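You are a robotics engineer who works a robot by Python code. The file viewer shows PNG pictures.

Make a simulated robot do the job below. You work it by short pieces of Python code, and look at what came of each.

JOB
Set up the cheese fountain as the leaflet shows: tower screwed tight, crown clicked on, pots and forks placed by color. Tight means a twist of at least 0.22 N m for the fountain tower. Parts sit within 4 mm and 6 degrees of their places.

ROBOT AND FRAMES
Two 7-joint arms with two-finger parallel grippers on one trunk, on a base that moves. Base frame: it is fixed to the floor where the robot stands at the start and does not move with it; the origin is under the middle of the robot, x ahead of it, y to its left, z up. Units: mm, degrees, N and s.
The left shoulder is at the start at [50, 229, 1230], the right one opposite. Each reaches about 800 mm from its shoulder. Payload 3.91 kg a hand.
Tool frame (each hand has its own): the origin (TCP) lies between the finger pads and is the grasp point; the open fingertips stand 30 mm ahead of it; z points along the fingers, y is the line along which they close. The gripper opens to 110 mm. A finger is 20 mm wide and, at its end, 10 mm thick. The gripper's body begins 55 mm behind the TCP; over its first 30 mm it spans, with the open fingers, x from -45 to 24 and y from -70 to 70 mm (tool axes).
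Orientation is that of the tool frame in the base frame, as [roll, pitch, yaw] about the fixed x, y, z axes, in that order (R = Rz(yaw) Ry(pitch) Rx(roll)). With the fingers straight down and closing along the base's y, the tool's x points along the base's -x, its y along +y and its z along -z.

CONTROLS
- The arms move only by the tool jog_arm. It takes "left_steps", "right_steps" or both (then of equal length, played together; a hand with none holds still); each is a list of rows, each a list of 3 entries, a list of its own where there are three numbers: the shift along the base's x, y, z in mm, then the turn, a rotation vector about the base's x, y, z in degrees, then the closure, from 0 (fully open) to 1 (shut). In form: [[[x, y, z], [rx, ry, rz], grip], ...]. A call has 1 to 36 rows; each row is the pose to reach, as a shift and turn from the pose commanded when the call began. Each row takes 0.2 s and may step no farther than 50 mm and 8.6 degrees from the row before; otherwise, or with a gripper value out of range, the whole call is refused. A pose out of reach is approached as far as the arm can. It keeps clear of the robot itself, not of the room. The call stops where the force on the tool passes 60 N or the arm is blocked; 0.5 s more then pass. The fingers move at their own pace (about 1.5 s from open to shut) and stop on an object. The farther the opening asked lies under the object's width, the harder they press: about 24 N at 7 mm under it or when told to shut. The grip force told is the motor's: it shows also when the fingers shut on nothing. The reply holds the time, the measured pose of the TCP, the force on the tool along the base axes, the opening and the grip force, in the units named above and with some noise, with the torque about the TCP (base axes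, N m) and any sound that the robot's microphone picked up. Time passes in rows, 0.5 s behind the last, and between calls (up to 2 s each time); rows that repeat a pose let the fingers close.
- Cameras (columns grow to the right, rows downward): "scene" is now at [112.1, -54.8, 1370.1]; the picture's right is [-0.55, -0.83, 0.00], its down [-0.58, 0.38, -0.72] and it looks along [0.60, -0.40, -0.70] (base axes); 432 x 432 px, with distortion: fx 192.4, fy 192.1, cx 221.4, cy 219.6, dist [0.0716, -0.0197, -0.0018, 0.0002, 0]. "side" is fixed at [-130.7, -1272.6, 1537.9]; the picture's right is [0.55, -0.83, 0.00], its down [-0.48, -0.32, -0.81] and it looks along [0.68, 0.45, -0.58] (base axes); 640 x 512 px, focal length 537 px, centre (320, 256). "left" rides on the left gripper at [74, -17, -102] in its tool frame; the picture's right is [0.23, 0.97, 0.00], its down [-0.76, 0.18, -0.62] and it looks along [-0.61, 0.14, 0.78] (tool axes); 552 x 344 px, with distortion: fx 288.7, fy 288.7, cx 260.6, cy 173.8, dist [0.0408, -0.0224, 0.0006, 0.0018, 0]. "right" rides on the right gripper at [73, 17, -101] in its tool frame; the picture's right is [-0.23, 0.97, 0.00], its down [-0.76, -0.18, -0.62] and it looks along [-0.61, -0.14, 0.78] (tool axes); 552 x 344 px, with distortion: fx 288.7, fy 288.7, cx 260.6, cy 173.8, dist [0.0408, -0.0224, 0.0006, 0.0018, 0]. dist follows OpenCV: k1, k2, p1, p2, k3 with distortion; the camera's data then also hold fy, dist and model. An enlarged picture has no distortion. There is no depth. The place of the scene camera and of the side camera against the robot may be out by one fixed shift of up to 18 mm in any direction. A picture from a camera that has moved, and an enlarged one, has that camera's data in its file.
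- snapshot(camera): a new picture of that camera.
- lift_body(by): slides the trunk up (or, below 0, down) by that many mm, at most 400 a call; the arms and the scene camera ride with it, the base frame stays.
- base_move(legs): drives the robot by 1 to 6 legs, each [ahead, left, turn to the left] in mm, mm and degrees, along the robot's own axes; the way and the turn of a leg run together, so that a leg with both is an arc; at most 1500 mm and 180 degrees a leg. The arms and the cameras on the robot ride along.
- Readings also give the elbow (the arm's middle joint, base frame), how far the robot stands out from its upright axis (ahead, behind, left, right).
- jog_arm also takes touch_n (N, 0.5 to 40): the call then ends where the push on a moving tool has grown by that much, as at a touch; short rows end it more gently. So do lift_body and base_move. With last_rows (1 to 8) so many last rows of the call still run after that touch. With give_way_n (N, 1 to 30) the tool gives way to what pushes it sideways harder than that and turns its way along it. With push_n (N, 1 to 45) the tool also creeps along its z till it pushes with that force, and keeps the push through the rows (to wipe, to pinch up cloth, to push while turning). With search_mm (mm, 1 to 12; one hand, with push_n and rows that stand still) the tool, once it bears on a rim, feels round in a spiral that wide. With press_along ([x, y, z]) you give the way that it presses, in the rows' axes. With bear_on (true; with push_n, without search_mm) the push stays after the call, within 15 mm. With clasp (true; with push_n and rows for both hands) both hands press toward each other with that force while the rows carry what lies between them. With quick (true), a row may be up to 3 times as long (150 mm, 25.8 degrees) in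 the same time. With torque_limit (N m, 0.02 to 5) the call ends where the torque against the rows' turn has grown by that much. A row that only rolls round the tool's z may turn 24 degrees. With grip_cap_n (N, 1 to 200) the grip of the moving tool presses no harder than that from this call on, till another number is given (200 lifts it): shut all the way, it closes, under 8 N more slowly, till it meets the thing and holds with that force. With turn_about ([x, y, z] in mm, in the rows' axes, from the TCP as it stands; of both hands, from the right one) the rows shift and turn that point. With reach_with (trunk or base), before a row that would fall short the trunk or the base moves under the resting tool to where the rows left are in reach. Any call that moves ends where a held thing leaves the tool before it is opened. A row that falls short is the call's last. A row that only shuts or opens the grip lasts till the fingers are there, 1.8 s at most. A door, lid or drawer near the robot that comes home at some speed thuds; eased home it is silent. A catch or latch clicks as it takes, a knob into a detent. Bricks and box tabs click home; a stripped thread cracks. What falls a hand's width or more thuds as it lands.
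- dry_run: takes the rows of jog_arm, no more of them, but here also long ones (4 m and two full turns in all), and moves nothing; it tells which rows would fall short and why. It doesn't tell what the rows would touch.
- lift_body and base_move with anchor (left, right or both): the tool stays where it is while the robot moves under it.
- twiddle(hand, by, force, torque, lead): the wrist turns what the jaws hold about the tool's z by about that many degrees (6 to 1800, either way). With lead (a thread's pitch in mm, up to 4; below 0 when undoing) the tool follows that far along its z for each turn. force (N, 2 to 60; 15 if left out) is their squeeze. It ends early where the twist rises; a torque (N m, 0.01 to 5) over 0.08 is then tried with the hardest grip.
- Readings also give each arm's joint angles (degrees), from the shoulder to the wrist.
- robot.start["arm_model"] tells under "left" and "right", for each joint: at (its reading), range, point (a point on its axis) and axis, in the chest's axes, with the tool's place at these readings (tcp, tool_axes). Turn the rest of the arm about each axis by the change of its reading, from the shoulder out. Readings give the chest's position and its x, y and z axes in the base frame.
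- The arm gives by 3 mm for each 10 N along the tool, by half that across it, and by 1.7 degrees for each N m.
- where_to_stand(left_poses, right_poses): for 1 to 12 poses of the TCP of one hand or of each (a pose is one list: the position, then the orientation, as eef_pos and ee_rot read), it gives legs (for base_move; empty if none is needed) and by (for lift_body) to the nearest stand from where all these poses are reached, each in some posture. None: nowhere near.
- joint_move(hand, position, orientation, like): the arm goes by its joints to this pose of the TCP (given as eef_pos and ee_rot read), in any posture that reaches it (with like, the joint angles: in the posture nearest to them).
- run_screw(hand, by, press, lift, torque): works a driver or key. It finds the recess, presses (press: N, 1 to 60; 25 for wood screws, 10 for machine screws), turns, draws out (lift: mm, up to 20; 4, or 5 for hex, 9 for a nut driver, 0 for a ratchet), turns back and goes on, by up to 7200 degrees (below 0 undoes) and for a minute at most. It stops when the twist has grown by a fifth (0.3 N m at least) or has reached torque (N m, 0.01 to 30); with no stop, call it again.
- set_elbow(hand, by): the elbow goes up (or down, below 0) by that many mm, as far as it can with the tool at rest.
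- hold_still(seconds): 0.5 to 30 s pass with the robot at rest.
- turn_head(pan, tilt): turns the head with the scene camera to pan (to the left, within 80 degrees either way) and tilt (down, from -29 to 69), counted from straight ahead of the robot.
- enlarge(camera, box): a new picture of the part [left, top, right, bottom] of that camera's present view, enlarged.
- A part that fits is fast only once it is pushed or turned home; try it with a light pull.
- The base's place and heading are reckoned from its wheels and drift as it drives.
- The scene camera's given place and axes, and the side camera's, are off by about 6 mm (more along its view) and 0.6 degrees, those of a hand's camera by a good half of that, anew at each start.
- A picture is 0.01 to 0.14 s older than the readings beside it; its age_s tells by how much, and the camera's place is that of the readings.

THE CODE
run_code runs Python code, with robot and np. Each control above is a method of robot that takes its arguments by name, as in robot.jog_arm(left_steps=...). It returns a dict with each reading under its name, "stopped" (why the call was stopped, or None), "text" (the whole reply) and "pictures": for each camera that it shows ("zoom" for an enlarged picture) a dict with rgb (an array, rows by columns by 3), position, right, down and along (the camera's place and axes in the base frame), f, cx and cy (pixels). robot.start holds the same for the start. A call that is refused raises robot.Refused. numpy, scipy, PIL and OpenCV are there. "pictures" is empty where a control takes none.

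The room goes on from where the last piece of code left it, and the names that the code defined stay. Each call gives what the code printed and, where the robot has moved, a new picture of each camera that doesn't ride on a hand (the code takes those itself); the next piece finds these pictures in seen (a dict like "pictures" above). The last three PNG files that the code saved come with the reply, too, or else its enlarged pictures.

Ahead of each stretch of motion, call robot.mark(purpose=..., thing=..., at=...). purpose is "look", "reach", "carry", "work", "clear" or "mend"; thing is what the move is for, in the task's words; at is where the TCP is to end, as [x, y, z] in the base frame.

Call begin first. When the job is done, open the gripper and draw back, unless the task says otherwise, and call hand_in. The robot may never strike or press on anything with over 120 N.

Request:
begin()

```text
The code runs in /workdir/runs/start0.
time: 0.0
left_eef_pos: [408.9, -80.1, 1153.3]
left_ee_rot: [180.0, 0.0, -180.0]
left_wrist_force: [-0.5, 0.7, -0.3]
left_ft_torque: [0.0, 0.01, -0.02]
left_width: 110.2
left_grip_force: 0.1
left_joint angles: [113.8, 0.4, -97.7, 82.0, -65.4, 86.4, -100.7]
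left_elbow: [337.2, 213.3, 1353.2]
right_eef_pos: [347.6, -398.8, 1148.4]
right_ee_rot: [179.9, 0.1, 180.0]
right_wrist_force: [0.0, -1.3, 0.1]
right_ft_torque: [0.0, 0.0, -0.01]
right_width: 109.8
right_grip_force: 0.2
right_joint angles: [-11.3, 101.4, 25.2, 115.4, -73.9, 97.3, -150.0]
right_elbow: [77.1, -529.8, 1296.7]
trunk travel left (down, up): [-450.0, 53.0]
robot x, y, heading: [1.1, -0.9, -0.0]
stands out: [454.0, 295.0, 295.0, 598.0]
chest position: [0.7, 0.9, 1230.4]
chest axes: [[1.0, 0.0, 0.0], [0.0, 1.0, 0.0], [0.0, 0.0, 1.0]]
head pan, tilt: [-33.5, 44.1]
at 0 s; pictures: scene, side
```

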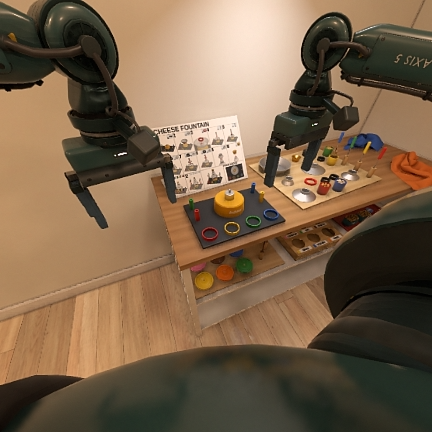

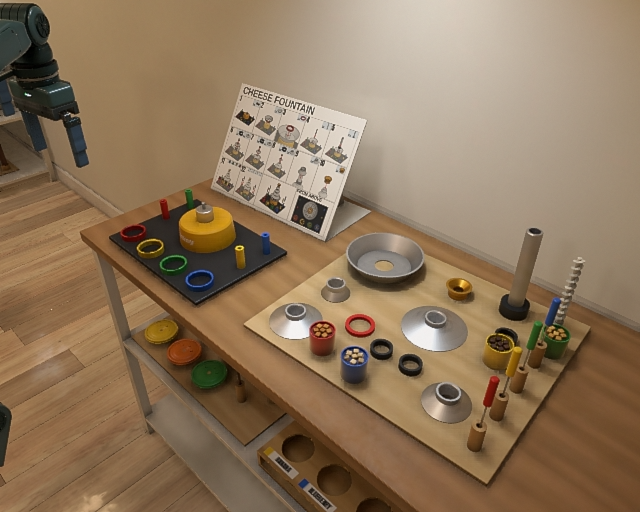

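```python
from PIL import Image
import json
def save(r,name,cam='zoom'):
    Image.fromarray(np.array(r['pictures'][cam]['rgb']).astype('uint8')).save(name)
r=robot.enlarge(camera='side',box=[205,75,375,245])
print(r['text'])
print({k:(v if k!='rgb' else np.array(v).shape) for k,v in r['pictures']['zoom'].items()})
save(r,'a.png')
r=robot.enlarge(camera='scene',box=[145,110,255,205]); save(r,'b.png')
print(robot.start.keys())
print(robot.start['arm_model'])
```

```text
3.01 times; it has an f, cx and cy of its own
{'position': array([ -130.7, -1272.6,  1537.9]), 'right': array([ 0.5539, -0.8326,  0.    ]), 'down': array([-0.4825, -0.321 , -0.815 ]), 'along': array([ 0.6785,  0.4514, -0.5795]), 'f': 1617.2, 'cx': 410.4, 'cy': 545.1, 'age_s': 0.041, 'rgb': (512, 640, 3)}
dict_keys(['stopped', 'text', 'time', 'left_eef_pos', 'left_ee_rot', 'left_wrist_force', 'left_ft_torque', 'left_width', 'left_grip_force', 'left_joint angles', 'left_elbow', 'right_eef_pos', 'right_ee_rot', 'right_wrist_force', 'right_ft_torque', 'right_width', 'right_grip_force', 'right_joint angles', 'right_elbow', 'trunk travel left (down, up)', 'robot x, y, heading', 'stands out', 'chest position', 'chest axes', 'head pan, tilt', 'pictures', 'arm_model'])
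{'left': {'at': [113.77, 0.37, -97.68, 82.0, -65.38, 86.4, -100.74], 'range': [[-66.0, 170.0], [-23.0, 147.0], [-147.0, 147.0], [2.0, 144.0], [-164.0, 164.0], [-115.0, 115.0], [-172.0, 172.0]], 'point': [[50.0, 164.6, 0.0], [50.0, 229.0, 0.0], [135.1, 229.6, 37.5], [334.9, 211.2, 122.5], [370.7, 119.9, 124.9], [408.8, -80.1, 112.1], [408.8, -80.1, 57.1]], 'axis': [[0.0, -1.0, 0.0], [-0.4031, 0.0, 0.9152], [-0.9152, -0.0064, -0.403], [0.3986, 0.1337, -0.9073], [-0.1864, 0.9805, 0.0626], [0.9824, 0.1868, 0.0001], [-0.0001, 0.0002, 1.0]], 'slides': [False, False, False, False, False, False, False], 'tcp': [408.8, -80.1, -77.9], 'tool_axes': [[-1.0, -0.0004, -0.0001], [-0.0004, 1.0, -0.0002], [0.0001, -0.0002, -1.0]]}, 'right': {'at': [-11.31, 101.4, 25.2, 115.38, -73.91, 97.26, -149.98], 'range': [[-66.0, 170.0], [-23.0, 147.0], [-147.0, 147.0], [2.0, 144.0], [-164.0, 164.0], [-115.0, 115.0], [-172.0, 172.0]], 'point': [[50.0, -164.6, 0.0], [50.0, -229.0, 0.0], [53.6, -320.2, 18.0], [81.4, -531.2, 64.8], [172.9, -500.6, 82.4], [348.1, -399.3, 108.2], [348.1, -399.3, 53.2]], 'axis': [[0.0, -1.0, 0.0], [-0.9806, 0.0, 0.196], [0.0388, -0.9803, 0.1939], [-0.2437, 0.1789, 0.9532], [0.859, 0.4962, 0.1265], [-0.5002, 0.8659, 0.0004], [-0.0001, 0.0004, -1.0]], 'slides': [False, False, False, False, False, False, False], 'tcp': [348.1, -399.3, -81.8], 'tool_axes': [[-1.0, 0.0001, 0.0001], [0.0001, 1.0, 0.0004], [-0.0001, 0.0004, -1.0]]}}
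at 0 s; pictures: a.png, b.png
```

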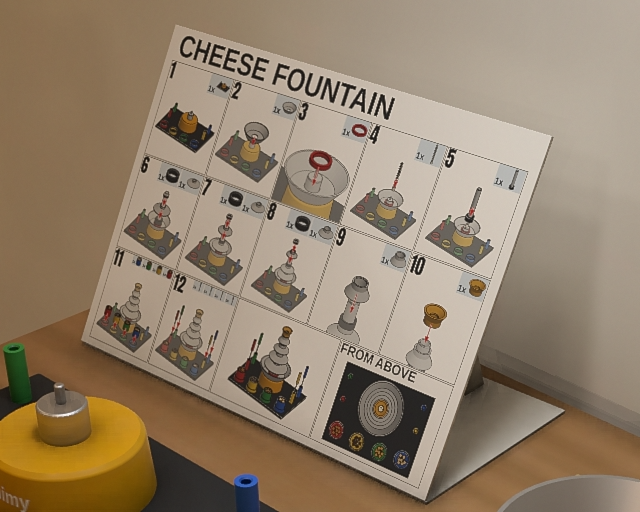

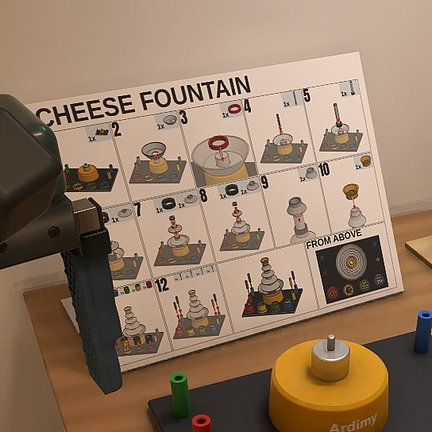

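```python
def zoom(cam,box,name=None):
    r=robot.enlarge(camera=cam,box=[int(round(b)) for b in box])
    p=r['pictures']['zoom']
    if name: Image.fromarray(np.array(p['rgb']).astype('uint8')).save(name)
    return p
zoom('side',[225,90,305,154],'a.png')
zoom('side',[290,105,370,169],'b.png')
zoom('side',[215,122,295,186],'c.png')
```

```text
at 0 s; pictures: a.png, b.png, c.png
```

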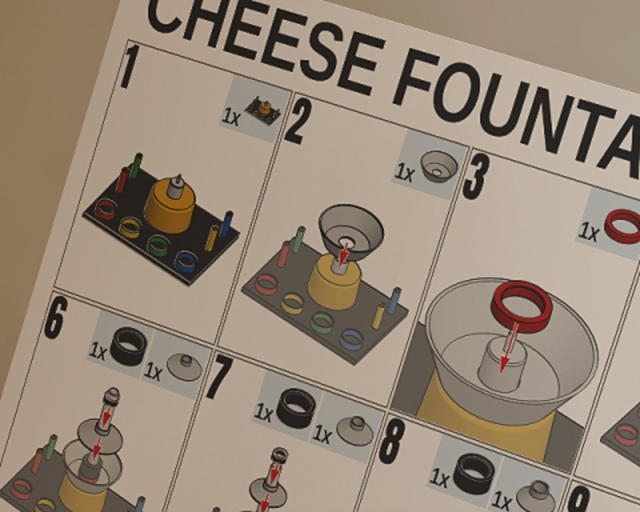

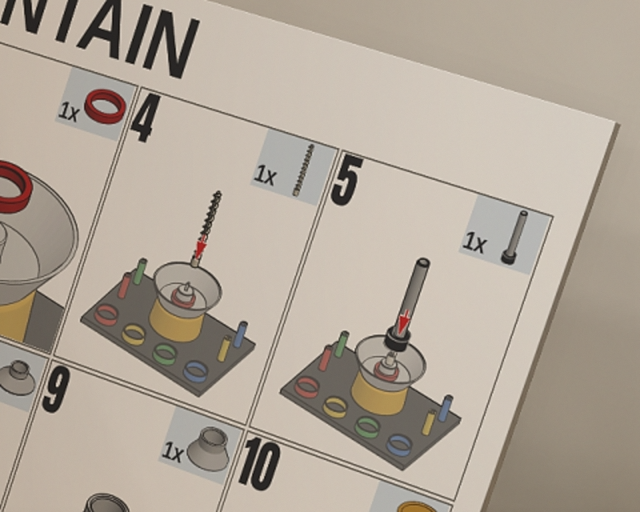

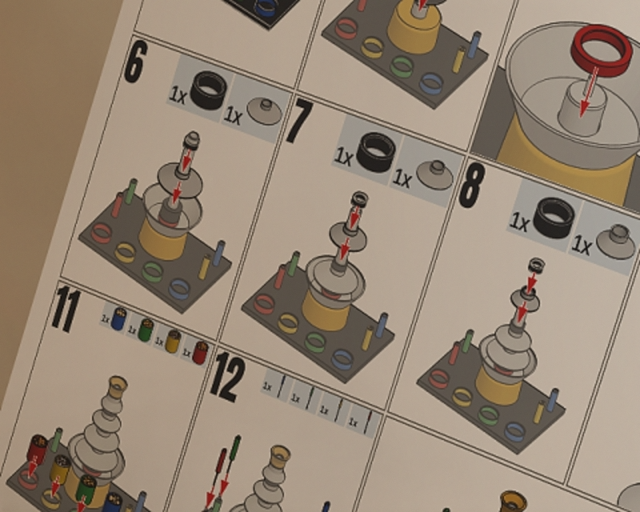

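```python
zoom('side',[280,150,360,214],'a.png')
zoom('side',[207,150,287,214],'b.png')
zoom('side',[255,175,335,239],'c.png')
```

```text
at 0 s; pictures: a.png, b.png, c.png
```

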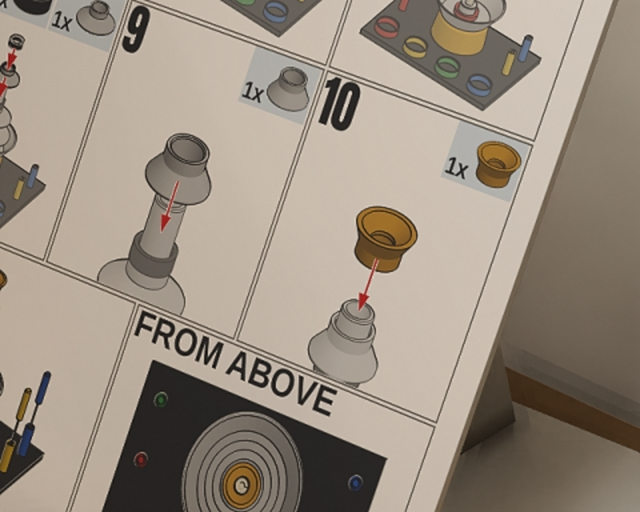

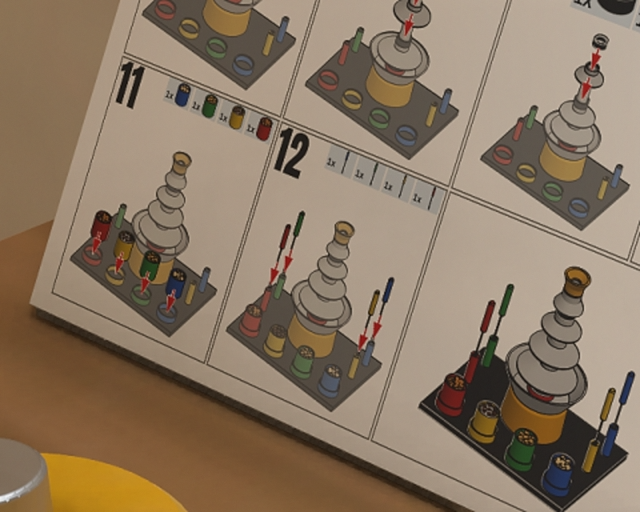

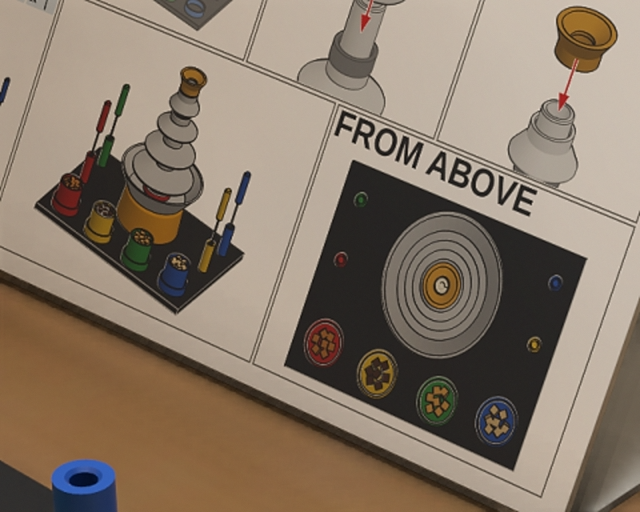

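```python
zoom('side',[260,220,460,380],'a.png')
zoom('side',[400,215,610,383],'b.png')
zoom('side',[100,170,300,330],'c.png')
```

```text
at 0 s; pictures: a.png, b.png, c.png
```

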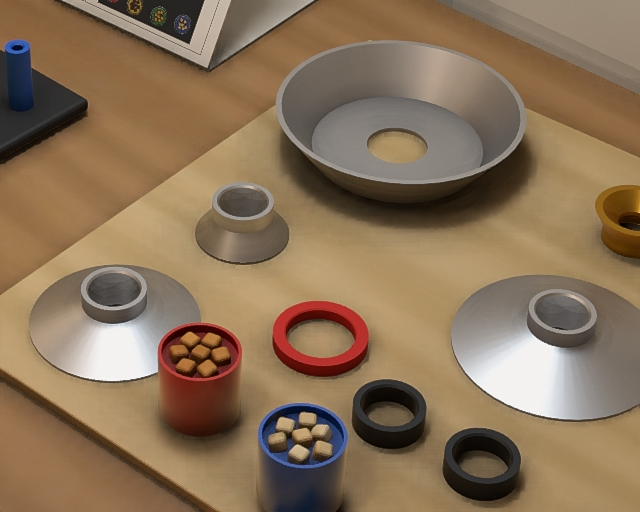

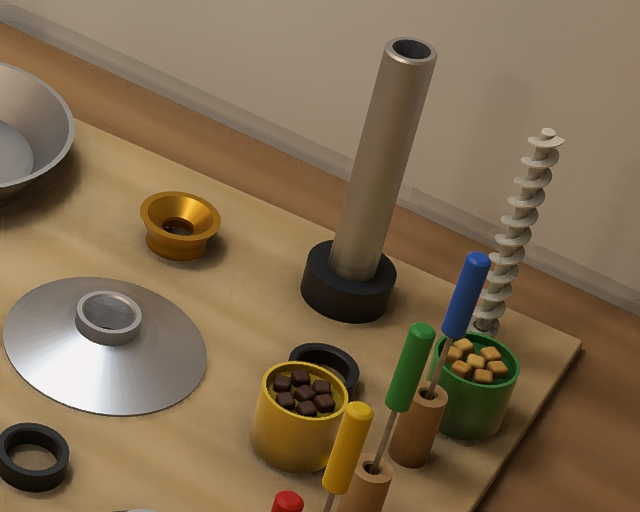

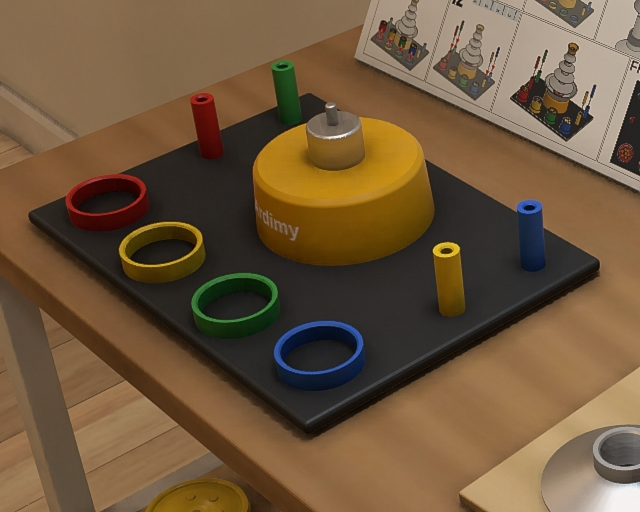

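```python
zoom('side',[400,310,610,478],'a.png')
zoom('scene',[255,125,395,215],'b.png')
zoom('scene',[175,170,295,260],'c.png')
```

```text
at 0 s; pictures: a.png, b.png, c.png
```

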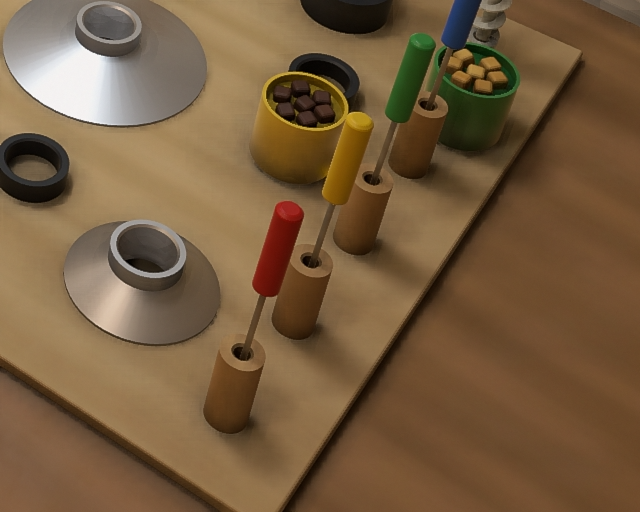

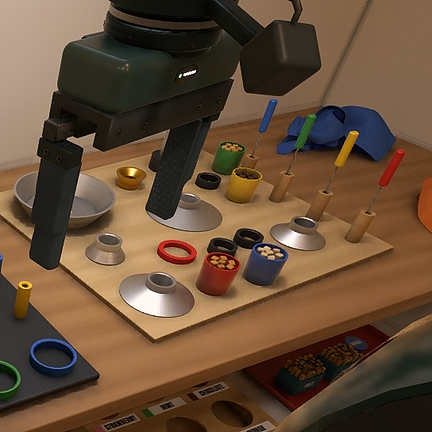

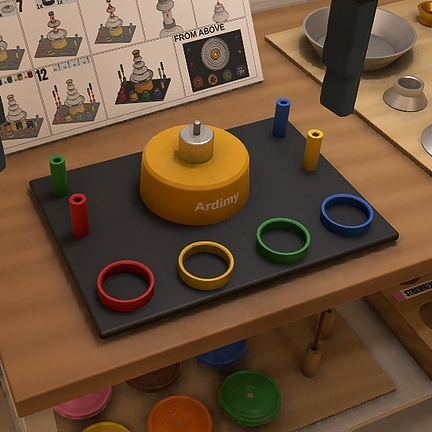

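```python
def snap(cam,name=None):
    r=robot.snapshot(camera=cam)
    p=r['pictures'][cam]
    if name: Image.fromarray(np.array(p['rgb']).astype('uint8')).save(name)
    return p
pl=snap('left','a.png'); pr=snap('right','b.png')
for p in (pl,pr,robot.start['pictures']['scene'],robot.start['pictures']['side']): print({k:v for k,v in p.items() if k!='rgb'})
```

```text
{'position': array([ 336.4,  -97.3, 1253.4]), 'right': array([-0.227 ,  0.9739, -0.0017]), 'down': array([0.7622, 0.1787, 0.6222]), 'along': array([ 0.6063,  0.14  , -0.7828]), 'f': 288.7, 'cx': 260.6, 'cy': 173.8, 'fy': 288.7, 'dist': array([ 0.0408, -0.0224,  0.0006,  0.0018,  0.    ]), 'model': 'radial', 'age_s': 0.039}
{'position': array([ 275.9, -382. , 1247.6]), 'right': array([ 0.2287,  0.9735, -0.001 ]), 'down': array([ 0.7615, -0.1783,  0.6232]), 'along': array([ 0.6065, -0.1433, -0.7821]), 'f': 288.7, 'cx': 260.6, 'cy': 173.8, 'fy': 288.7, 'dist': array([ 0.0408, -0.0224,  0.0006,  0.0018,  0.    ]), 'model': 'radial', 'age_s': 0.027}
{'position': array([ 112.1,  -54.8, 1370.1]), 'right': array([-0.5516, -0.8341,  0.    ]), 'down': array([-0.58  ,  0.3836, -0.7186]), 'along': array([ 0.5994, -0.3964, -0.6954]), 'f': 192.4, 'cx': 221.4, 'cy': 219.6, 'fy': 192.1, 'dist': array([ 0.0716, -0.0197, -0.0018,  0.0002,  0.    ]), 'model': 'radial', 'age_s': 0.036}
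{'position': array([ -130.7, -1272.6,  1537.9]), 'right': array([ 0.5539, -0.8326,  0.    ]), 'down': array([-0.4825, -0.321 , -0.815 ]), 'along': array([ 0.6785,  0.4514, -0.5795]), 'f': 536.9, 'cx': 320.0, 'cy': 256.0, 'age_s': 0.041}
at 0 s; pictures: a.png, b.png
```

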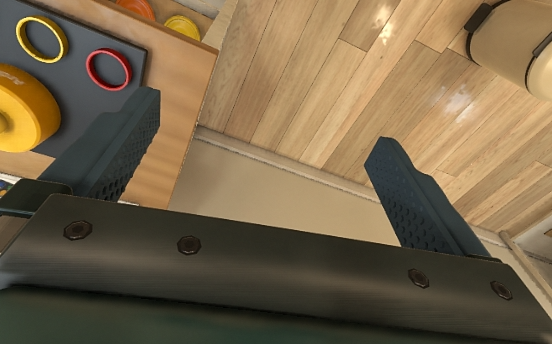

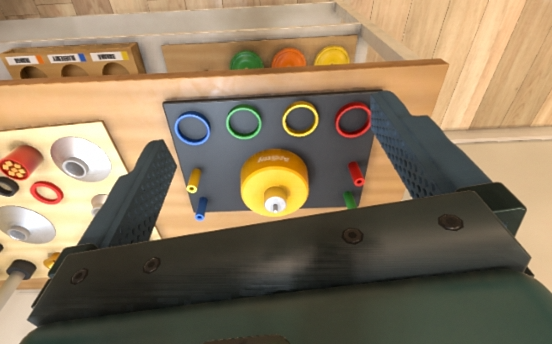

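```python
import cv2, pickle
from scipy.spatial.transform import Rotation as Rot
from scipy.optimize import least_squares
from PIL import ImageDraw
np.set_printoptions(precision=1,suppress=True,linewidth=160)
def ray(p,u,v):
    if 'dist' in p and p.get('dist') is not None:
        K=np.array([[p['f'],0,p['cx']],[0,p.get('fy',p['f']),p['cy']],[0,0,1]])
        x,y=cv2.undistortPoints(np.array([[[u,v]]],float),K,np.array(p['dist']))[0,0]
    else:
        x=(u-p['cx'])/p['f']; y=(v-p['cy'])/p['f']
    d=np.array(p['along'])+x*np.array(p['right'])+y*np.array(p['down'])
    return np.array(p['position'],float),d/np.linalg.norm(d)
def proj(p,P):
    P=np.atleast_2d(P)-np.array(p['position'])
    z=P@np.array(p['along']); x=P@np.array(p['right'])/z; y=P@np.array(p['down'])/z
    if 'dist' in p and p.get('dist') is not None:
        k1,k2,p1,p2,k3=p['dist']; r2=x*x+y*y; s=1+k1*r2+k2*r2**2+k3*r2**3
        x,y=x*s+2*p1*x*y+p2*(r2+2*x*x), y*s+p1*(r2+2*y*y)+2*p2*x*y
    return np.stack([p['cx']+p['f']*x,p['cy']+p.get('fy',p['f'])*y],1)
def onz(p,u,v,z):
    o,d=ray(p,u,v); return o+d*(z-o[2])/d[2]
def tri(*obs):
    A=np.zeros((3,3));b=np.zeros(3);rs=[ray(*o) for o in obs]
    for o,d in rs:
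        M=np.eye(3)-np.outer(d,d);A+=M;b+=M@o
    X=np.linalg.solve(A,b)
    return X,[round(float(np.linalg.norm(np.cross(X-o,d))),1) for o,d in rs]
S_mat=zoom('side',[100,170,300,330]); C_mat=zoom('scene',[175,170,295,260])
R_mat=zoom('right',[150,80,390,230],'a.png')
S_tr=zoom('side',[260,220,460,380]); C_tr=zoom('scene',[255,125,395,215]); S_tr2=zoom('side',[400,310,610,478])
print('pin top',tri((S_mat,331,105),(C_mat,196,122)))
print('green holder',tri((S_mat,284,65),(C_mat,57,160)))
print('red holder',tri((S_mat,203,98),(C_mat,78,199)))
print('blue holder',tri((S_mat,530,206),(C_mat,283,102)))
print('yellow holder',tri((S_mat,446,249),(C_mat,314,133)))
print('red ring',tri((S_mat,106,195),(C_mat,125,280)))
print('blue ring',tri((S_mat,319,346),(C_mat,348,211)))
print('mat corner',tri((S_mat,310,425),(C_mat,399,234)))
print('seal',tri((S_tr,321,332),(C_tr,177,249)))
print('mid tier top',tri((S_tr,114,287),(C_tr,161,280)))
print('red fork top',tri((S_tr2,289,208),(C_tr,400,152)))
print('tray corner',tri((robot.start['pictures']['side'],245,324),(C_tr,155,340)))
R_tr=zoom('right',[0,110,160,290],'b.png')
```

```text
pin top (array([ 632.7, -438.4,  913.3]), [2.8, 2.8])
green holder (array([ 714. , -300.2,  867.3]), [1.9, 1.9])
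red holder (array([ 638.6, -287.4,  868.3]), [2.2, 2.2])
blue holder (array([ 661.8, -596.7,  866.2]), [2.5, 2.5])
yellow holder (array([ 587.2, -582.7,  867.3]), [3.5, 3.5])
red ring (array([ 536.4, -284.3,  832.3]), [3.5, 3.5])
blue ring (array([ 488.3, -551.7,  831.8]), [2.6, 2.6])
mat corner (array([ 439.4, -588.3,  814.7]), [3.0, 3.0])
seal (array([ 570.6, -903.6,  817.6]), [3.9, 3.9])
mid tier top (array([ 514.4, -787.2,  837.7]), [3.0, 3.0])
red fork top (array([  444.1, -1190.7,   955. ]), [2.9, 2.9])
tray corner (array([ 449.4, -708.5,  808.4]), [2.4, 2.4])
at 0 s; pictures: a.png, b.png
```

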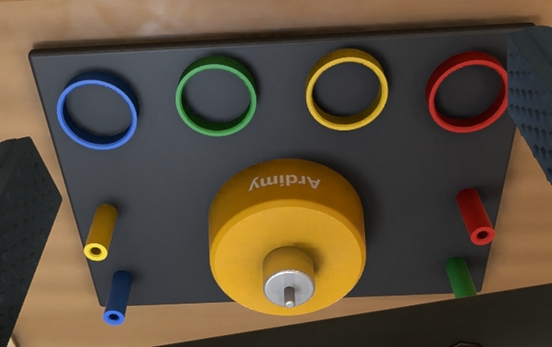

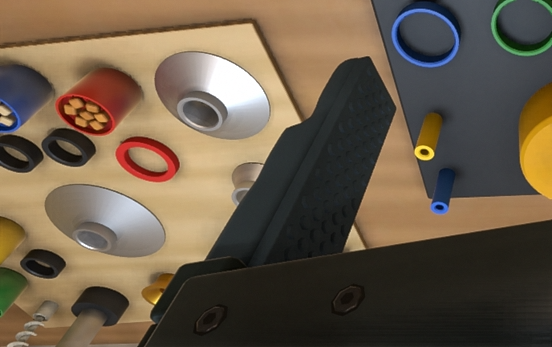

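```python
S0=snap('side'); C0=snap('scene'); R0=snap('right'); L0=snap('left')
n=np.array([np.cos(np.radians(-10.2)),np.sin(np.radians(-10.2))]); l=np.array([-n[1],n[0]])
for nm,(u,v,z) in dict(bowl=(384,265.5,812),crown=(459,293,809),tower=(514,310,809),auger=(558,326,809),big=(434,329,809),mid=(296,320.5,809),small=(446,402,809),cap=(336,293,809),seal=(360,327,809),sp1=(381,352,809),sp2=(410,367,809),sp3=(506,340,809),potR=(322,346,809),potB=(354.5,373,809),potY=(497,358,809),potG=(553,349,809),fR=(475,445,809),fY=(497,414,809),fG=(517,386,809),fB=(535,361,809),edge1=(81,233,800),edge2=(410,511,800),far=(590,328,808),near=(487,484,808)).items():
    X=onz(S0,u,v,z); print(nm,X, 'n,l',round(X[:2]@n),round(X[:2]@l))
zoom('side',[480,220,600,340],'a.png')
zoom('side',[520,290,600,365],'b.png')
zoom('side',[160,185,250,257],'c.png')
```

```text
bowl [ 768.8 -849.1  812. ] n,l 907 -700
crown [  773.6 -1027.5   809. ] n,l 943 -874
tower [  784.  -1142.3   809. ] n,l 974 -985
auger [  784.6 -1229.6   809. ] n,l 990 -1071
big [  640.6 -1028.7   809. ] n,l 813 -899
mid [ 510.4 -788.3  809. ] n,l 642 -685
small [  485.5 -1119.1   809. ] n,l 676 -1015
cap [ 628.1 -808.8  809. ] n,l 761 -685
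seal [ 565.  -904.7  809. ] n,l 716 -790
sp1 [ 527.8 -971.7  809. ] n,l 692 -863
sp2 [  523.8 -1033.4   809. ] n,l 698 -924
sp3 [  688.8 -1156.4   809. ] n,l 883 -1016
potR [ 479.7 -871.1  809. ] n,l 626 -772
potB [ 455.6 -956.9  809. ] n,l 618 -861
potY [  633.  -1157.5   809. ] n,l 828 -1027
potG [  714.1 -1237.7   809. ] n,l 922 -1092
fR [  431.8 -1190.1   809. ] n,l 636 -1095
fY [  509.  -1199.2   809. ] n,l 713 -1090
fG [  587.  -1208.6   809. ] n,l 792 -1086
fB [  664.4 -1218.1   809. ] n,l 870 -1081
edge1 [ 482.6 -140.1  800. ] n,l 500 -52
edge2 [  283.2 -1150.9   800. ] n,l 483 -1083
far [  814.9 -1283.6   808. ] n,l 1029 -1119
near [  378.6 -1228.4   808. ] n,l 590 -1142
at 0 s; pictures: a.png, b.png, c.png
```

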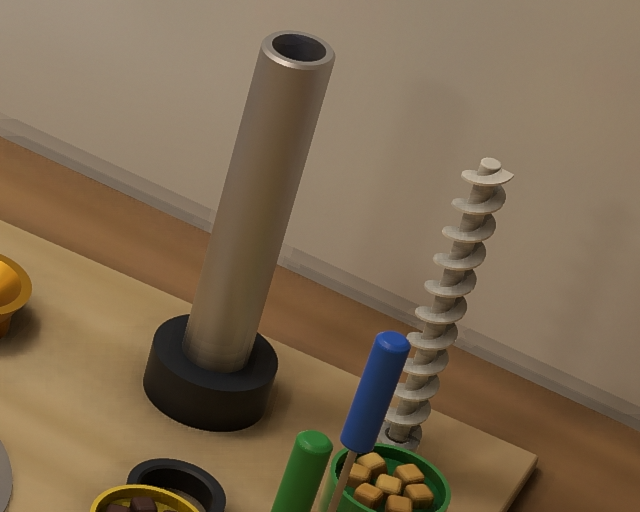

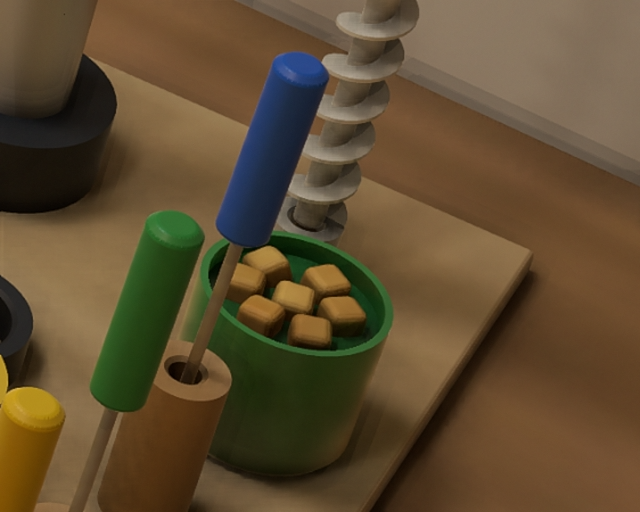

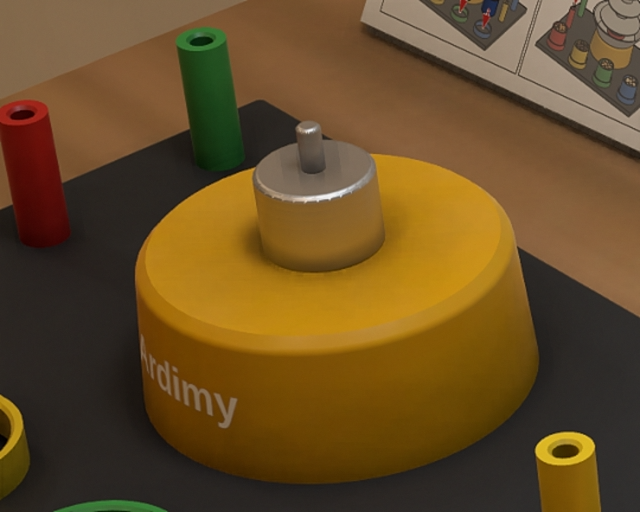

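```python
zoom('right',[0,240,80,295],'a.png')
zoom('side',[305,112,341,150],'b.png')
zoom('scene',[295,150,365,220],'c.png')
```

```text
at 0 s; pictures: a.png, b.png, c.png
```

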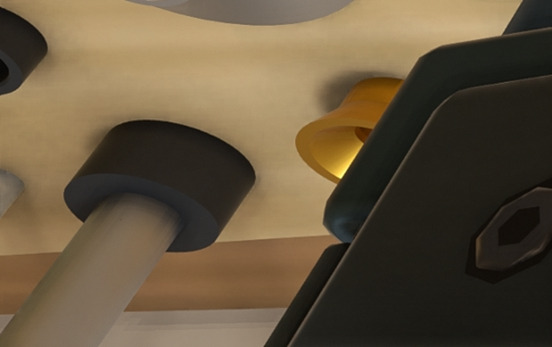

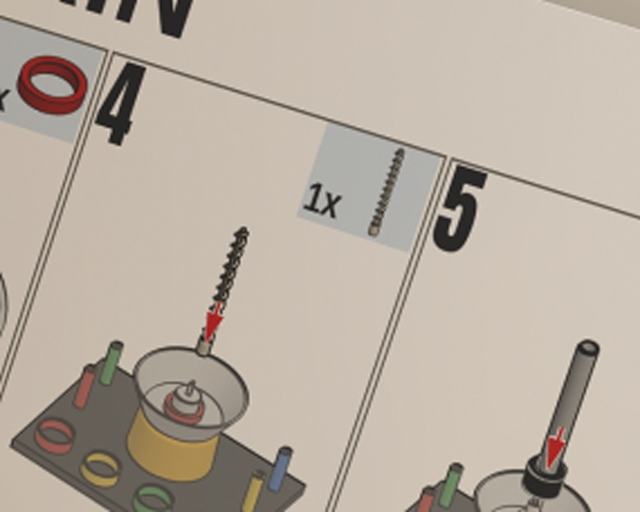

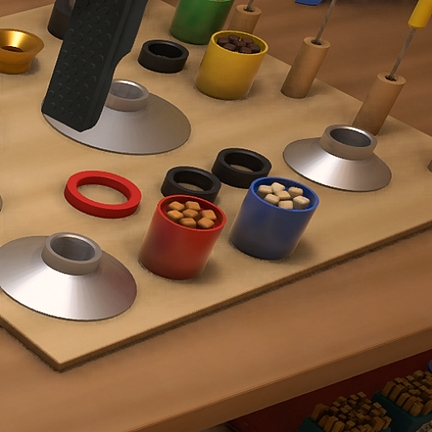

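```python
import time
def mosaic(cam,box,mag=4):
    W,H={'side':(640,512),'scene':(432,432),'left':(552,344),'right':(552,344)}[cam]
    bw,bh=W/mag,H/mag
    nx=max(1,int(np.ceil((box[2]-box[0]-bw)/(bw*0.9)))+1); ny=max(1,int(np.ceil((box[3]-box[1]-bh)/(bh*0.9)))+1)
    xs=np.linspace(box[0],max(box[0],box[2]-bw),nx); ys=np.linspace(box[1],max(box[1],box[3]-bh),ny)
    tiles=[zoom(cam,[x,y,min(W,x+bw),min(H,y+bh)]) for y in ys for x in xs]
    f=float(np.mean([t['f'] for t in tiles]))
    ext=np.array([[(-t['cx'])/t['f'],(-t['cy'])/t['f'],(t['rgb'].shape[1]-t['cx'])/t['f'],(t['rgb'].shape[0]-t['cy'])/t['f']] for t in tiles])
    x0,y0,x1,y1=ext[:,0].min(),ext[:,1].min(),ext[:,2].max(),ext[:,3].max()
    w,h=int((x1-x0)*f),int((y1-y0)*f); cx,cy=-x0*f,-y0*f
    acc=np.zeros((h,w,3),np.float32); wt=np.zeros((h,w),np.float32)
    for t in tiles:
        s=f/t['f']; im=np.array(t['rgb']).astype(np.float32); th,tw=im.shape[:2]
        # pixel centres at integer+0.5
        M=np.array([[s,0,cx-s*t['cx']+0.5*s-0.5],[0,s,cy-s*t['cy']+0.5*s-0.5]])
        ww=np.minimum.outer(np.minimum(np.arange(th),np.arange(th)[::-1]),np.minimum(np.arange(tw),np.arange(tw)[::-1])).clip(0,30).astype(np.float32)
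        acc+=cv2.warpAffine(im*ww[...,None],M,(w,h)); wt+=cv2.warpAffine(ww,M,(w,h))
    rgb=(acc/np.maximum(wt,1e-3)[...,None]).clip(0,255).astype('uint8')
    out={k:np.mean([t[k] for t in tiles],0) for k in ('position','right','down','along')}
    out.update(rgb=rgb,f=f,cx=cx-0.5,cy=cy-0.5,cam=cam)
    return out
for t in (R_mat,R_tr,C_mat,C_tr): print({k:(np.round(v,4).tolist()) for k,v in t.items() if k!='rgb'})
t0=time.time()
MS=mosaic('side',[100,170,610,495],5); print(time.time()-t0,MS['rgb'].shape)
Image.fromarray(MS['rgb']).resize((1275,812)).save('a.png')
import subprocess; print(subprocess.run('date -u',shell=True,capture_output=True,text=True).stdout)
```

```text
{'position': [275.9, -382.0, 1247.6], 'right': [0.2287, 0.9735, -0.001], 'down': [0.7615, -0.1783, 0.6232], 'along': [0.6065, -0.1433, -0.7821], 'f': 668.7, 'cx': 255.1, 'cy': 216.4, 'age_s': 0.027}
{'position': [275.9, -382.0, 1247.6], 'right': [0.2287, 0.9735, -0.001], 'down': [0.7615, -0.1783, 0.6232], 'along': [0.6065, -0.1433, -0.7821], 'f': 560.1, 'cx': 557.8, 'cy': 123.1, 'age_s': 0.027}
{'position': [112.1, -54.8, 1370.1], 'right': [-0.5516, -0.8341, 0.0], 'down': [-0.58, 0.3836, -0.7186], 'along': [0.5994, -0.3964, -0.6954], 'f': 697.9, 'cx': 167.6, 'cy': 232.3, 'age_s': 0.036}
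{'position': [112.1, -54.8, 1370.1], 'right': [-0.5516, -0.8341, 0.0], 'down': [-0.58, 0.3836, -0.7186], 'along': [0.5994, -0.3964, -0.6954], 'f': 622.7, 'cx': -106.8, 'cy': 372.9, 'age_s': 0.036}
25.218031883239746 (1622, 2546, 3)
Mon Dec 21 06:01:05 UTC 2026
at 0 s; pictures: a.png
```

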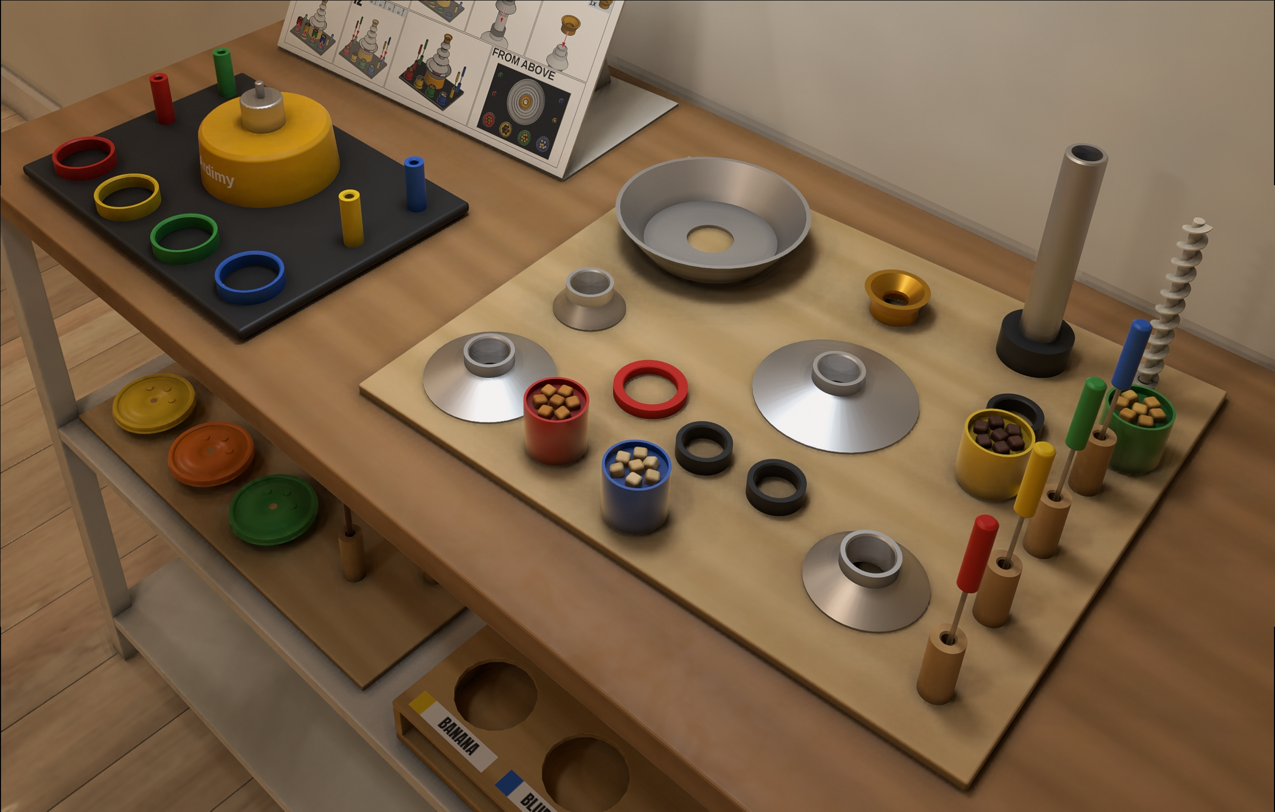

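```python
MC=mosaic('scene',[175,120,392,255],5)
MR=mosaic('right',[0,80,400,290],3)
ML=mosaic('left',[0,0,170,160],3)
for m,nm in((MC,'a'),(MR,'b'),(ML,'c')):
    print(m['rgb'].shape,m['f']); Image.fromarray(m['rgb']).save(nm+'.png')
```

```text
(678, 1075, 3) 975.4166666666666
(633, 1197, 3) 873.1
(481, 552, 3) 876.7
at 0 s; pictures: a.png, b.png, c.png
```

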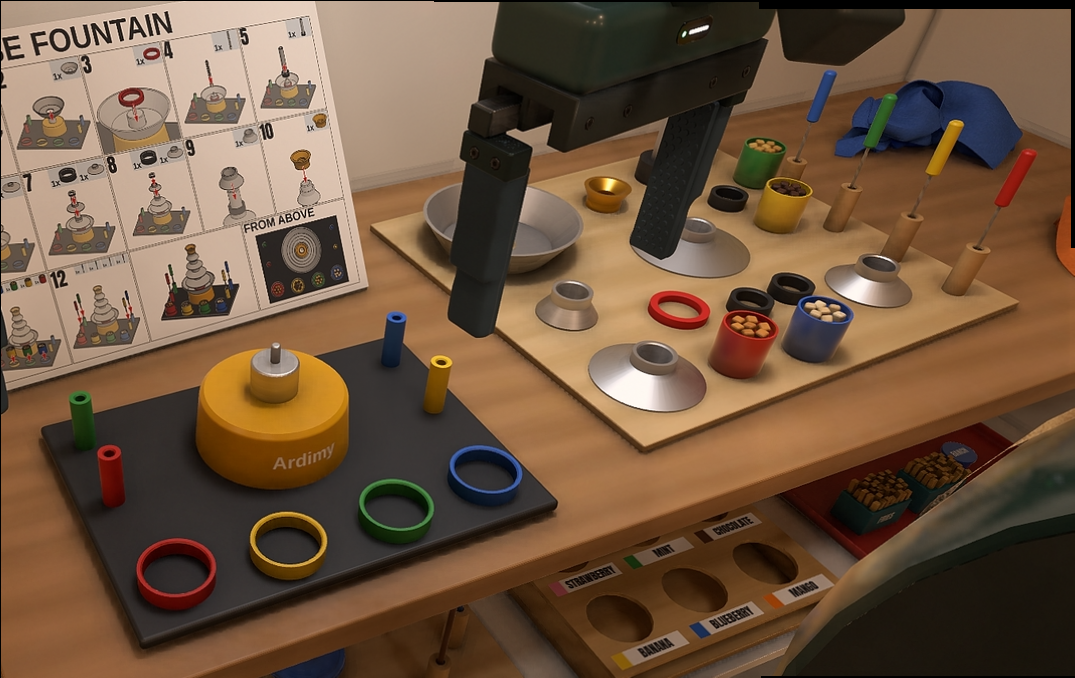

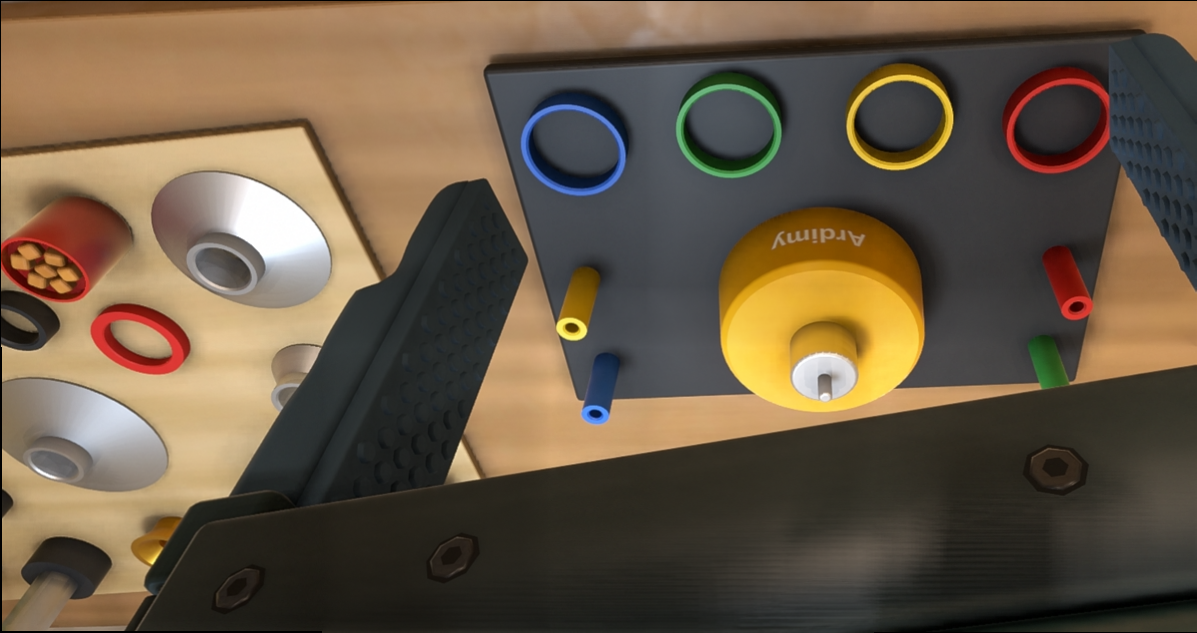

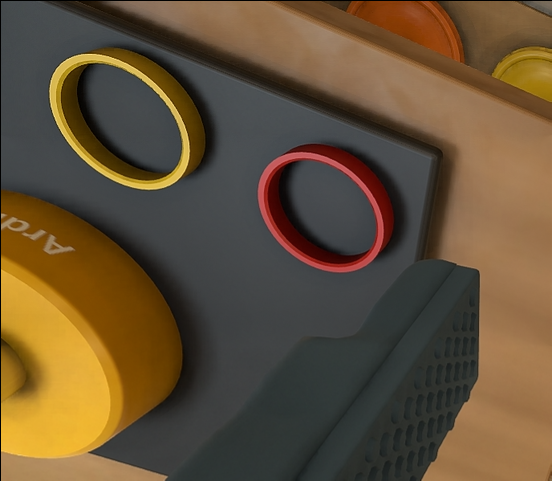

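```python
pts_S=dict(pin=(260,83),hub=(261,104),hG=(222,51),hR=(159,76),hB=(413,161),hY=(349,195),rR=(84,153),rY=(127,191),rG=(184,232),rB=(250,271),mNR=(241,332),mNL=(24,168),mFR=(468,206),mFL=(245,73),tNL=(360,386),tNR=(966,785),mid=(489,347),cap=(589,282),seal=(650,384),big=(839,366),small=(871,552),sp1=(704,440),sp2=(776,479),sp3=(1015,411),pR=(556,398),pB=(636,464),pY=(999,432),pG=(1143,405),crown=(897,288),bowl=(712,212),fR=(986,522),fY=(1043,449),fG=(1096,384),fB=(1141,326))
pts_S={k:(v[0]*1.997,v[1]*1.997) for k,v in pts_S.items()}
pts_C=dict(pin=(275,345),hub=(275,365),hG=(80,397),hR=(109,451),hB=(396,316),hY=(440,361),rR=(175,568),rY=(288,539),rG=(396,505),rB=(486,469),mNR=(556,502),mNL=(142,640),mFL=(41,427),tNL=(643,445),tNR=(1018,301),mid=(655,352),cap=(572,290),seal=(679,305),big=(699,225),small=(878,262),sp1=(750,297),sp2=(792,282),sp3=(729,192),pR=(751,324),pB=(827,309),pY=(790,188),pG=(765,147),crown=(607,186),bowl=(502,213),fR=(1029,153),fY=(955,124),fG=(889,97),fB=(829,74))
pts_R=dict(pin=(825,397),hub=(824,378),hR=(1076,307),hB=(596,413),hY=(572,327),rR=(1060,128),rY=(900,122),rG=(729,131),rB=(574,149),mNR=(486,69),mNL=(1143,34),mFR=(578,399),tNL=(304,123),mid=(222,268),seal=(138,342),big=(54,461),pR=(43,271))
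pts_L=dict(rY=(120,121),rR=(324,212),mNL=(441,152))
def corr(p,c):
    # c: shift (camera axes, mm), turn (camera axes, deg)
    A=np.stack([p['right'],p['down'],p['along']],1); U,_,Vt=np.linalg.svd(A); A=U@Vt
    q=dict(p); q['position']=np.array(p['position'])+A@np.array(c[:3]); B=A@Rot.from_rotvec(np.radians(c[3:6])).as_matrix()
    q['right'],q['down'],q['along']=B.T; return q
names=list(pts_S); cams=[(MS,pts_S,2.0),(MC,pts_C,1.0),(MR,pts_R,1.0),(ML,pts_L,1.0)]
X0=np.array([tri(*[(m,*d[k]) for m,d,_ in cams if k in d])[0] for k in names])
sig=np.array([[9,9,9,.5,.5,.5],[9,9,9,.5,.5,.5],[2,2,2,.25,.25,.25],[2,2,2,.25,.25,.25]])
def res(x):
    c=x[:24].reshape(4,6); X=x[24:].reshape(-1,3); out=[(c/sig).ravel()]
    for i,(m,d,s) in enumerate(cams):
        q=corr(m,c[i]); ks=list(d); out.append(((proj(q,X[[names.index(k) for k in ks]])-np.array([d[k] for k in ks]))/s).ravel())
    Z={k:X[i,2] for i,k in enumerate(names)}
    for g in (['hG','hR','hB','hY'],['rR','rY','rG','rB'],['pR','pB','pY','pG'],['fR','fY','fG','fB'],['tNL','tNR']):
        z=np.array([Z[k] for k in g]); out.append((z-z.mean())/0.3)
    return np.concatenate(out)
s=least_squares(res,np.r_[np.zeros(24),X0.ravel()],loss='soft_l1')
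c0=s.x[:24].reshape(4,6); P0=dict(zip(names,s.x[24:].reshape(-1,3)))
print(np.round(c0,2).tolist()); print(np.sqrt(np.mean(s.fun**2)))
for k,v in P0.items(): print(k,v)
```

```text
[[3.18, 10.98, 4.19, 0.33, -0.13, -0.35], [-2.05, 15.91, -1.72, 0.39, 0.26, 0.03], [0.36, 0.25, -11.66, -0.07, -0.08, -0.12], [-1.04, 0.04, 2.02, -0.1, 0.04, 0.03]]
0.9161694959916162
pin [ 630.7 -439.1  904.7]
hub [ 629.7 -438.8  886.1]
hG [ 711.4 -299.   859.8]
hR [ 636.4 -286.1  859.8]
hB [ 658.1 -597.3  859.9]
hY [ 583.4 -584.5  859.8]
rR [ 534.2 -282.9  821.9]
rY [ 511.3 -369.9  822.1]
rG [ 494.8 -463.4  822.1]
rB [ 486.2 -552.6  822.1]
mNR [ 436.2 -588.   805.2]
mNL [ 498.7 -232.7  803.8]
mFR [ 691.6 -633.4  806.8]
mFL [ 757.5 -277.4  805.6]
tNL [ 445.5 -709.1  800.5]
tNR [  382.  -1229.5   800.5]
mid [ 510.2 -789.8  833.4]
cap [ 627.8 -808.7  831.8]
seal [ 565.5 -905.8  813.1]
big [  644.5 -1027.5   832.3]
small [  487.8 -1120.7   831.5]
sp1 [ 531.2 -972.3  817.2]
sp2 [  524.9 -1034.4   817.7]
sp3 [  690.1 -1154.2   818.5]
pR [ 476.8 -876.4  850.9]
pB [ 452.1 -959.   850.8]
pY [  624.6 -1157.3   850.7]
pG [  711.2 -1235.3   850.7]
crown [  769.5 -1025.6   828.7]
bowl [ 768.7 -849.5  839.5]
fR [  436.2 -1193.    952.4]
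fY [  512.  -1201.8   952.3]
fG [  588.1 -1212.    952.3]
fB [  663.2 -1220.7   952.3]
at 0 s; pictures: none, as the robot has not moved
```

```python
from scipy.ndimage import map_coordinates, gaussian_filter
def prep(p):
    if 'g' not in p:
        im=np.array(p['rgb']).astype(np.float32); im=np.sqrt(im+4)*16
        p['g']=np.stack([gaussian_filter(im[...,i],0.8) for i in range(3)],0)
    return p['g']
def circ(c,r,a,ax=None):
    a=np.asarray(a); v=np.stack([r*np.cos(a),r*np.sin(a),0*a],1)
    if ax is not None:
        ax=np.array(ax)/np.linalg.norm(ax); k=np.cross([0,0,1],ax); v=Rot.from_rotvec(k).apply(v)
    return np.array(c)+v
def edges(p,q,c,r,w=4,na=60,arc=None,thr=3.0,ax=None):
    # p: picture, q: corrected camera; arc: (from,to) degrees counted from the direction toward the camera
    g=prep(p); a0=np.arctan2(q['position'][1]-c[1],q['position'][0]-c[0])
    a=a0+(np.linspace(0,2*np.pi,na,endpoint=False) if arc is None else np.radians(np.linspace(arc[0],arc[1],max(6,int(na*(arc[1]-arc[0])/360)))))
    u=proj(q,circ(c,r,a,ax)); u2=proj(q,circ(c,r,a+1e-3,ax)); t=u2-u; t/=np.linalg.norm(t,axis=1)[:,None]; nn=np.stack([t[:,1],-t[:,0]],1)
    s=np.arange(-w-0.5,w+0.51,0.25)
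    prof=0
    for dt in (-1,0,1):
        xy=u[:,None,:]+s[None,:,None]*nn[:,None,:]+dt*t[:,None,:]
        prof=prof+np.stack([map_coordinates(g[i],[xy[...,1],xy[...,0]],order=1,mode='nearest') for i in range(3)],-1)/3
    d=np.linalg.norm(prof[:,4:]-prof[:,:-4],axis=-1); ss=s[2:-2]
    out=[];H,W=g.shape[1:]
    for i in range(len(a)):
        if not(3<u[i,0]<W-4 and 3<u[i,1]<H-4): continue
        di=d[i]; pk=[j for j in range(1,len(ss)-1) if di[j]>=di[j-1] and di[j]>di[j+1] and di[j]>thr]
        if not pk: continue
        j=max(pk,key=lambda j:np.sqrt(di[j])*np.exp(-0.5*(ss[j]/(0.7*w))**2))
        o=ss[j]+0.25*0.5*(di[j-1]-di[j+1])/(di[j-1]-2*di[j]+di[j+1]-1e-9)
        out.append([a[i],*(u[i]+o*nn[i]),*nn[i]])
    return np.array(out).reshape(-1,5)
def eres(q,c,r,E,ax=None):
    return ((proj(q,circ(c,r,E[:,0],ax))-E[:,1:3])*E[:,3:5]).sum(1)
def overlay(p,q,circles,box=None,scale=1,name=None,pts=None,col=(0,255,0)):
    im=Image.fromarray(np.array(p['rgb']).astype('uint8'))
    if box is None: box=[0,0,*im.size]
    box=[int(b) for b in box]
    im=im.crop(box).resize((int((box[2]-box[0])*scale),int((box[3]-box[1])*scale)),Image.BICUBIC); d=ImageDraw.Draw(im)
    for cc in circles:
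        c,r=cc[:2]; ax=cc[2] if len(cc)>2 else None
        u=(proj(q,circ(c,r,np.linspace(0,2*np.pi,60,endpoint=False),ax))+0.5-box[:2])*scale
        for x,y in u: d.rectangle([x-0.5,y-0.5,x+0.5,y+0.5],fill=col)
    if pts is not None:
        for x,y in (proj(q,pts)+0.5-box[:2])*scale: d.line([x-4,y,x+4,y],fill=(255,0,255)); d.line([x,y-4,x,y+4],fill=(255,0,255))
    if name: im.save(name)
    return im
def sheet(ims,name,cols=4):
    w=max(i.size[0] for i in ims);h=max(i.size[1] for i in ims); rows=(len(ims)+cols-1)//cols
    o=Image.new('RGB',(w*cols,h*rows))
    for k,i in enumerate(ims): o.paste(i,((k%cols)*w,(k//cols)*h))
    o.save(name)
def around(p,q,c,R,circles,size=400,pts=None):
    u=proj(q,c)[0]; h=R*q['f']/((np.array(c)-q['position'])@q['along'])
    return overlay(p,q,circles,[u[0]-h,u[1]-h,u[0]-h+int(2*h),u[1]-h+int(2*h)],size/int(2*h),pts=pts)
qS=corr(MS,c0[0])
guess=dict(rB=[(0,32),(0,28)],hY=[(0,9),(0,4)],hub=[(0,20)],seal=[(0,31),(0,22.5)],sp2=[(0,21.5),(0,16.5)],mid=[(0,21.5),(0,16.5),(-32,55)],big=[(0,21.5),(0,16.5),(-32,70)],small=[(0,21.5),(0,16.5),(-31,42)],cap=[(0,21.5),(0,16.5),(-31,33)],pB=[(0,26),(0,23)],crown=[(0,29),(-28,21)],bowl=[(0,90),(-37,62),(-37,22)])
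ims=[around(MS,qS,P0[k]-[0,0,10],max(r for _,r in v)*1.3+10,[(P0[k]+[0,0,dz],r) for dz,r in v]) for k,v in guess.items()]
sheet(ims,'a.png')
```

```text
at 0 s; pictures: a.png
```

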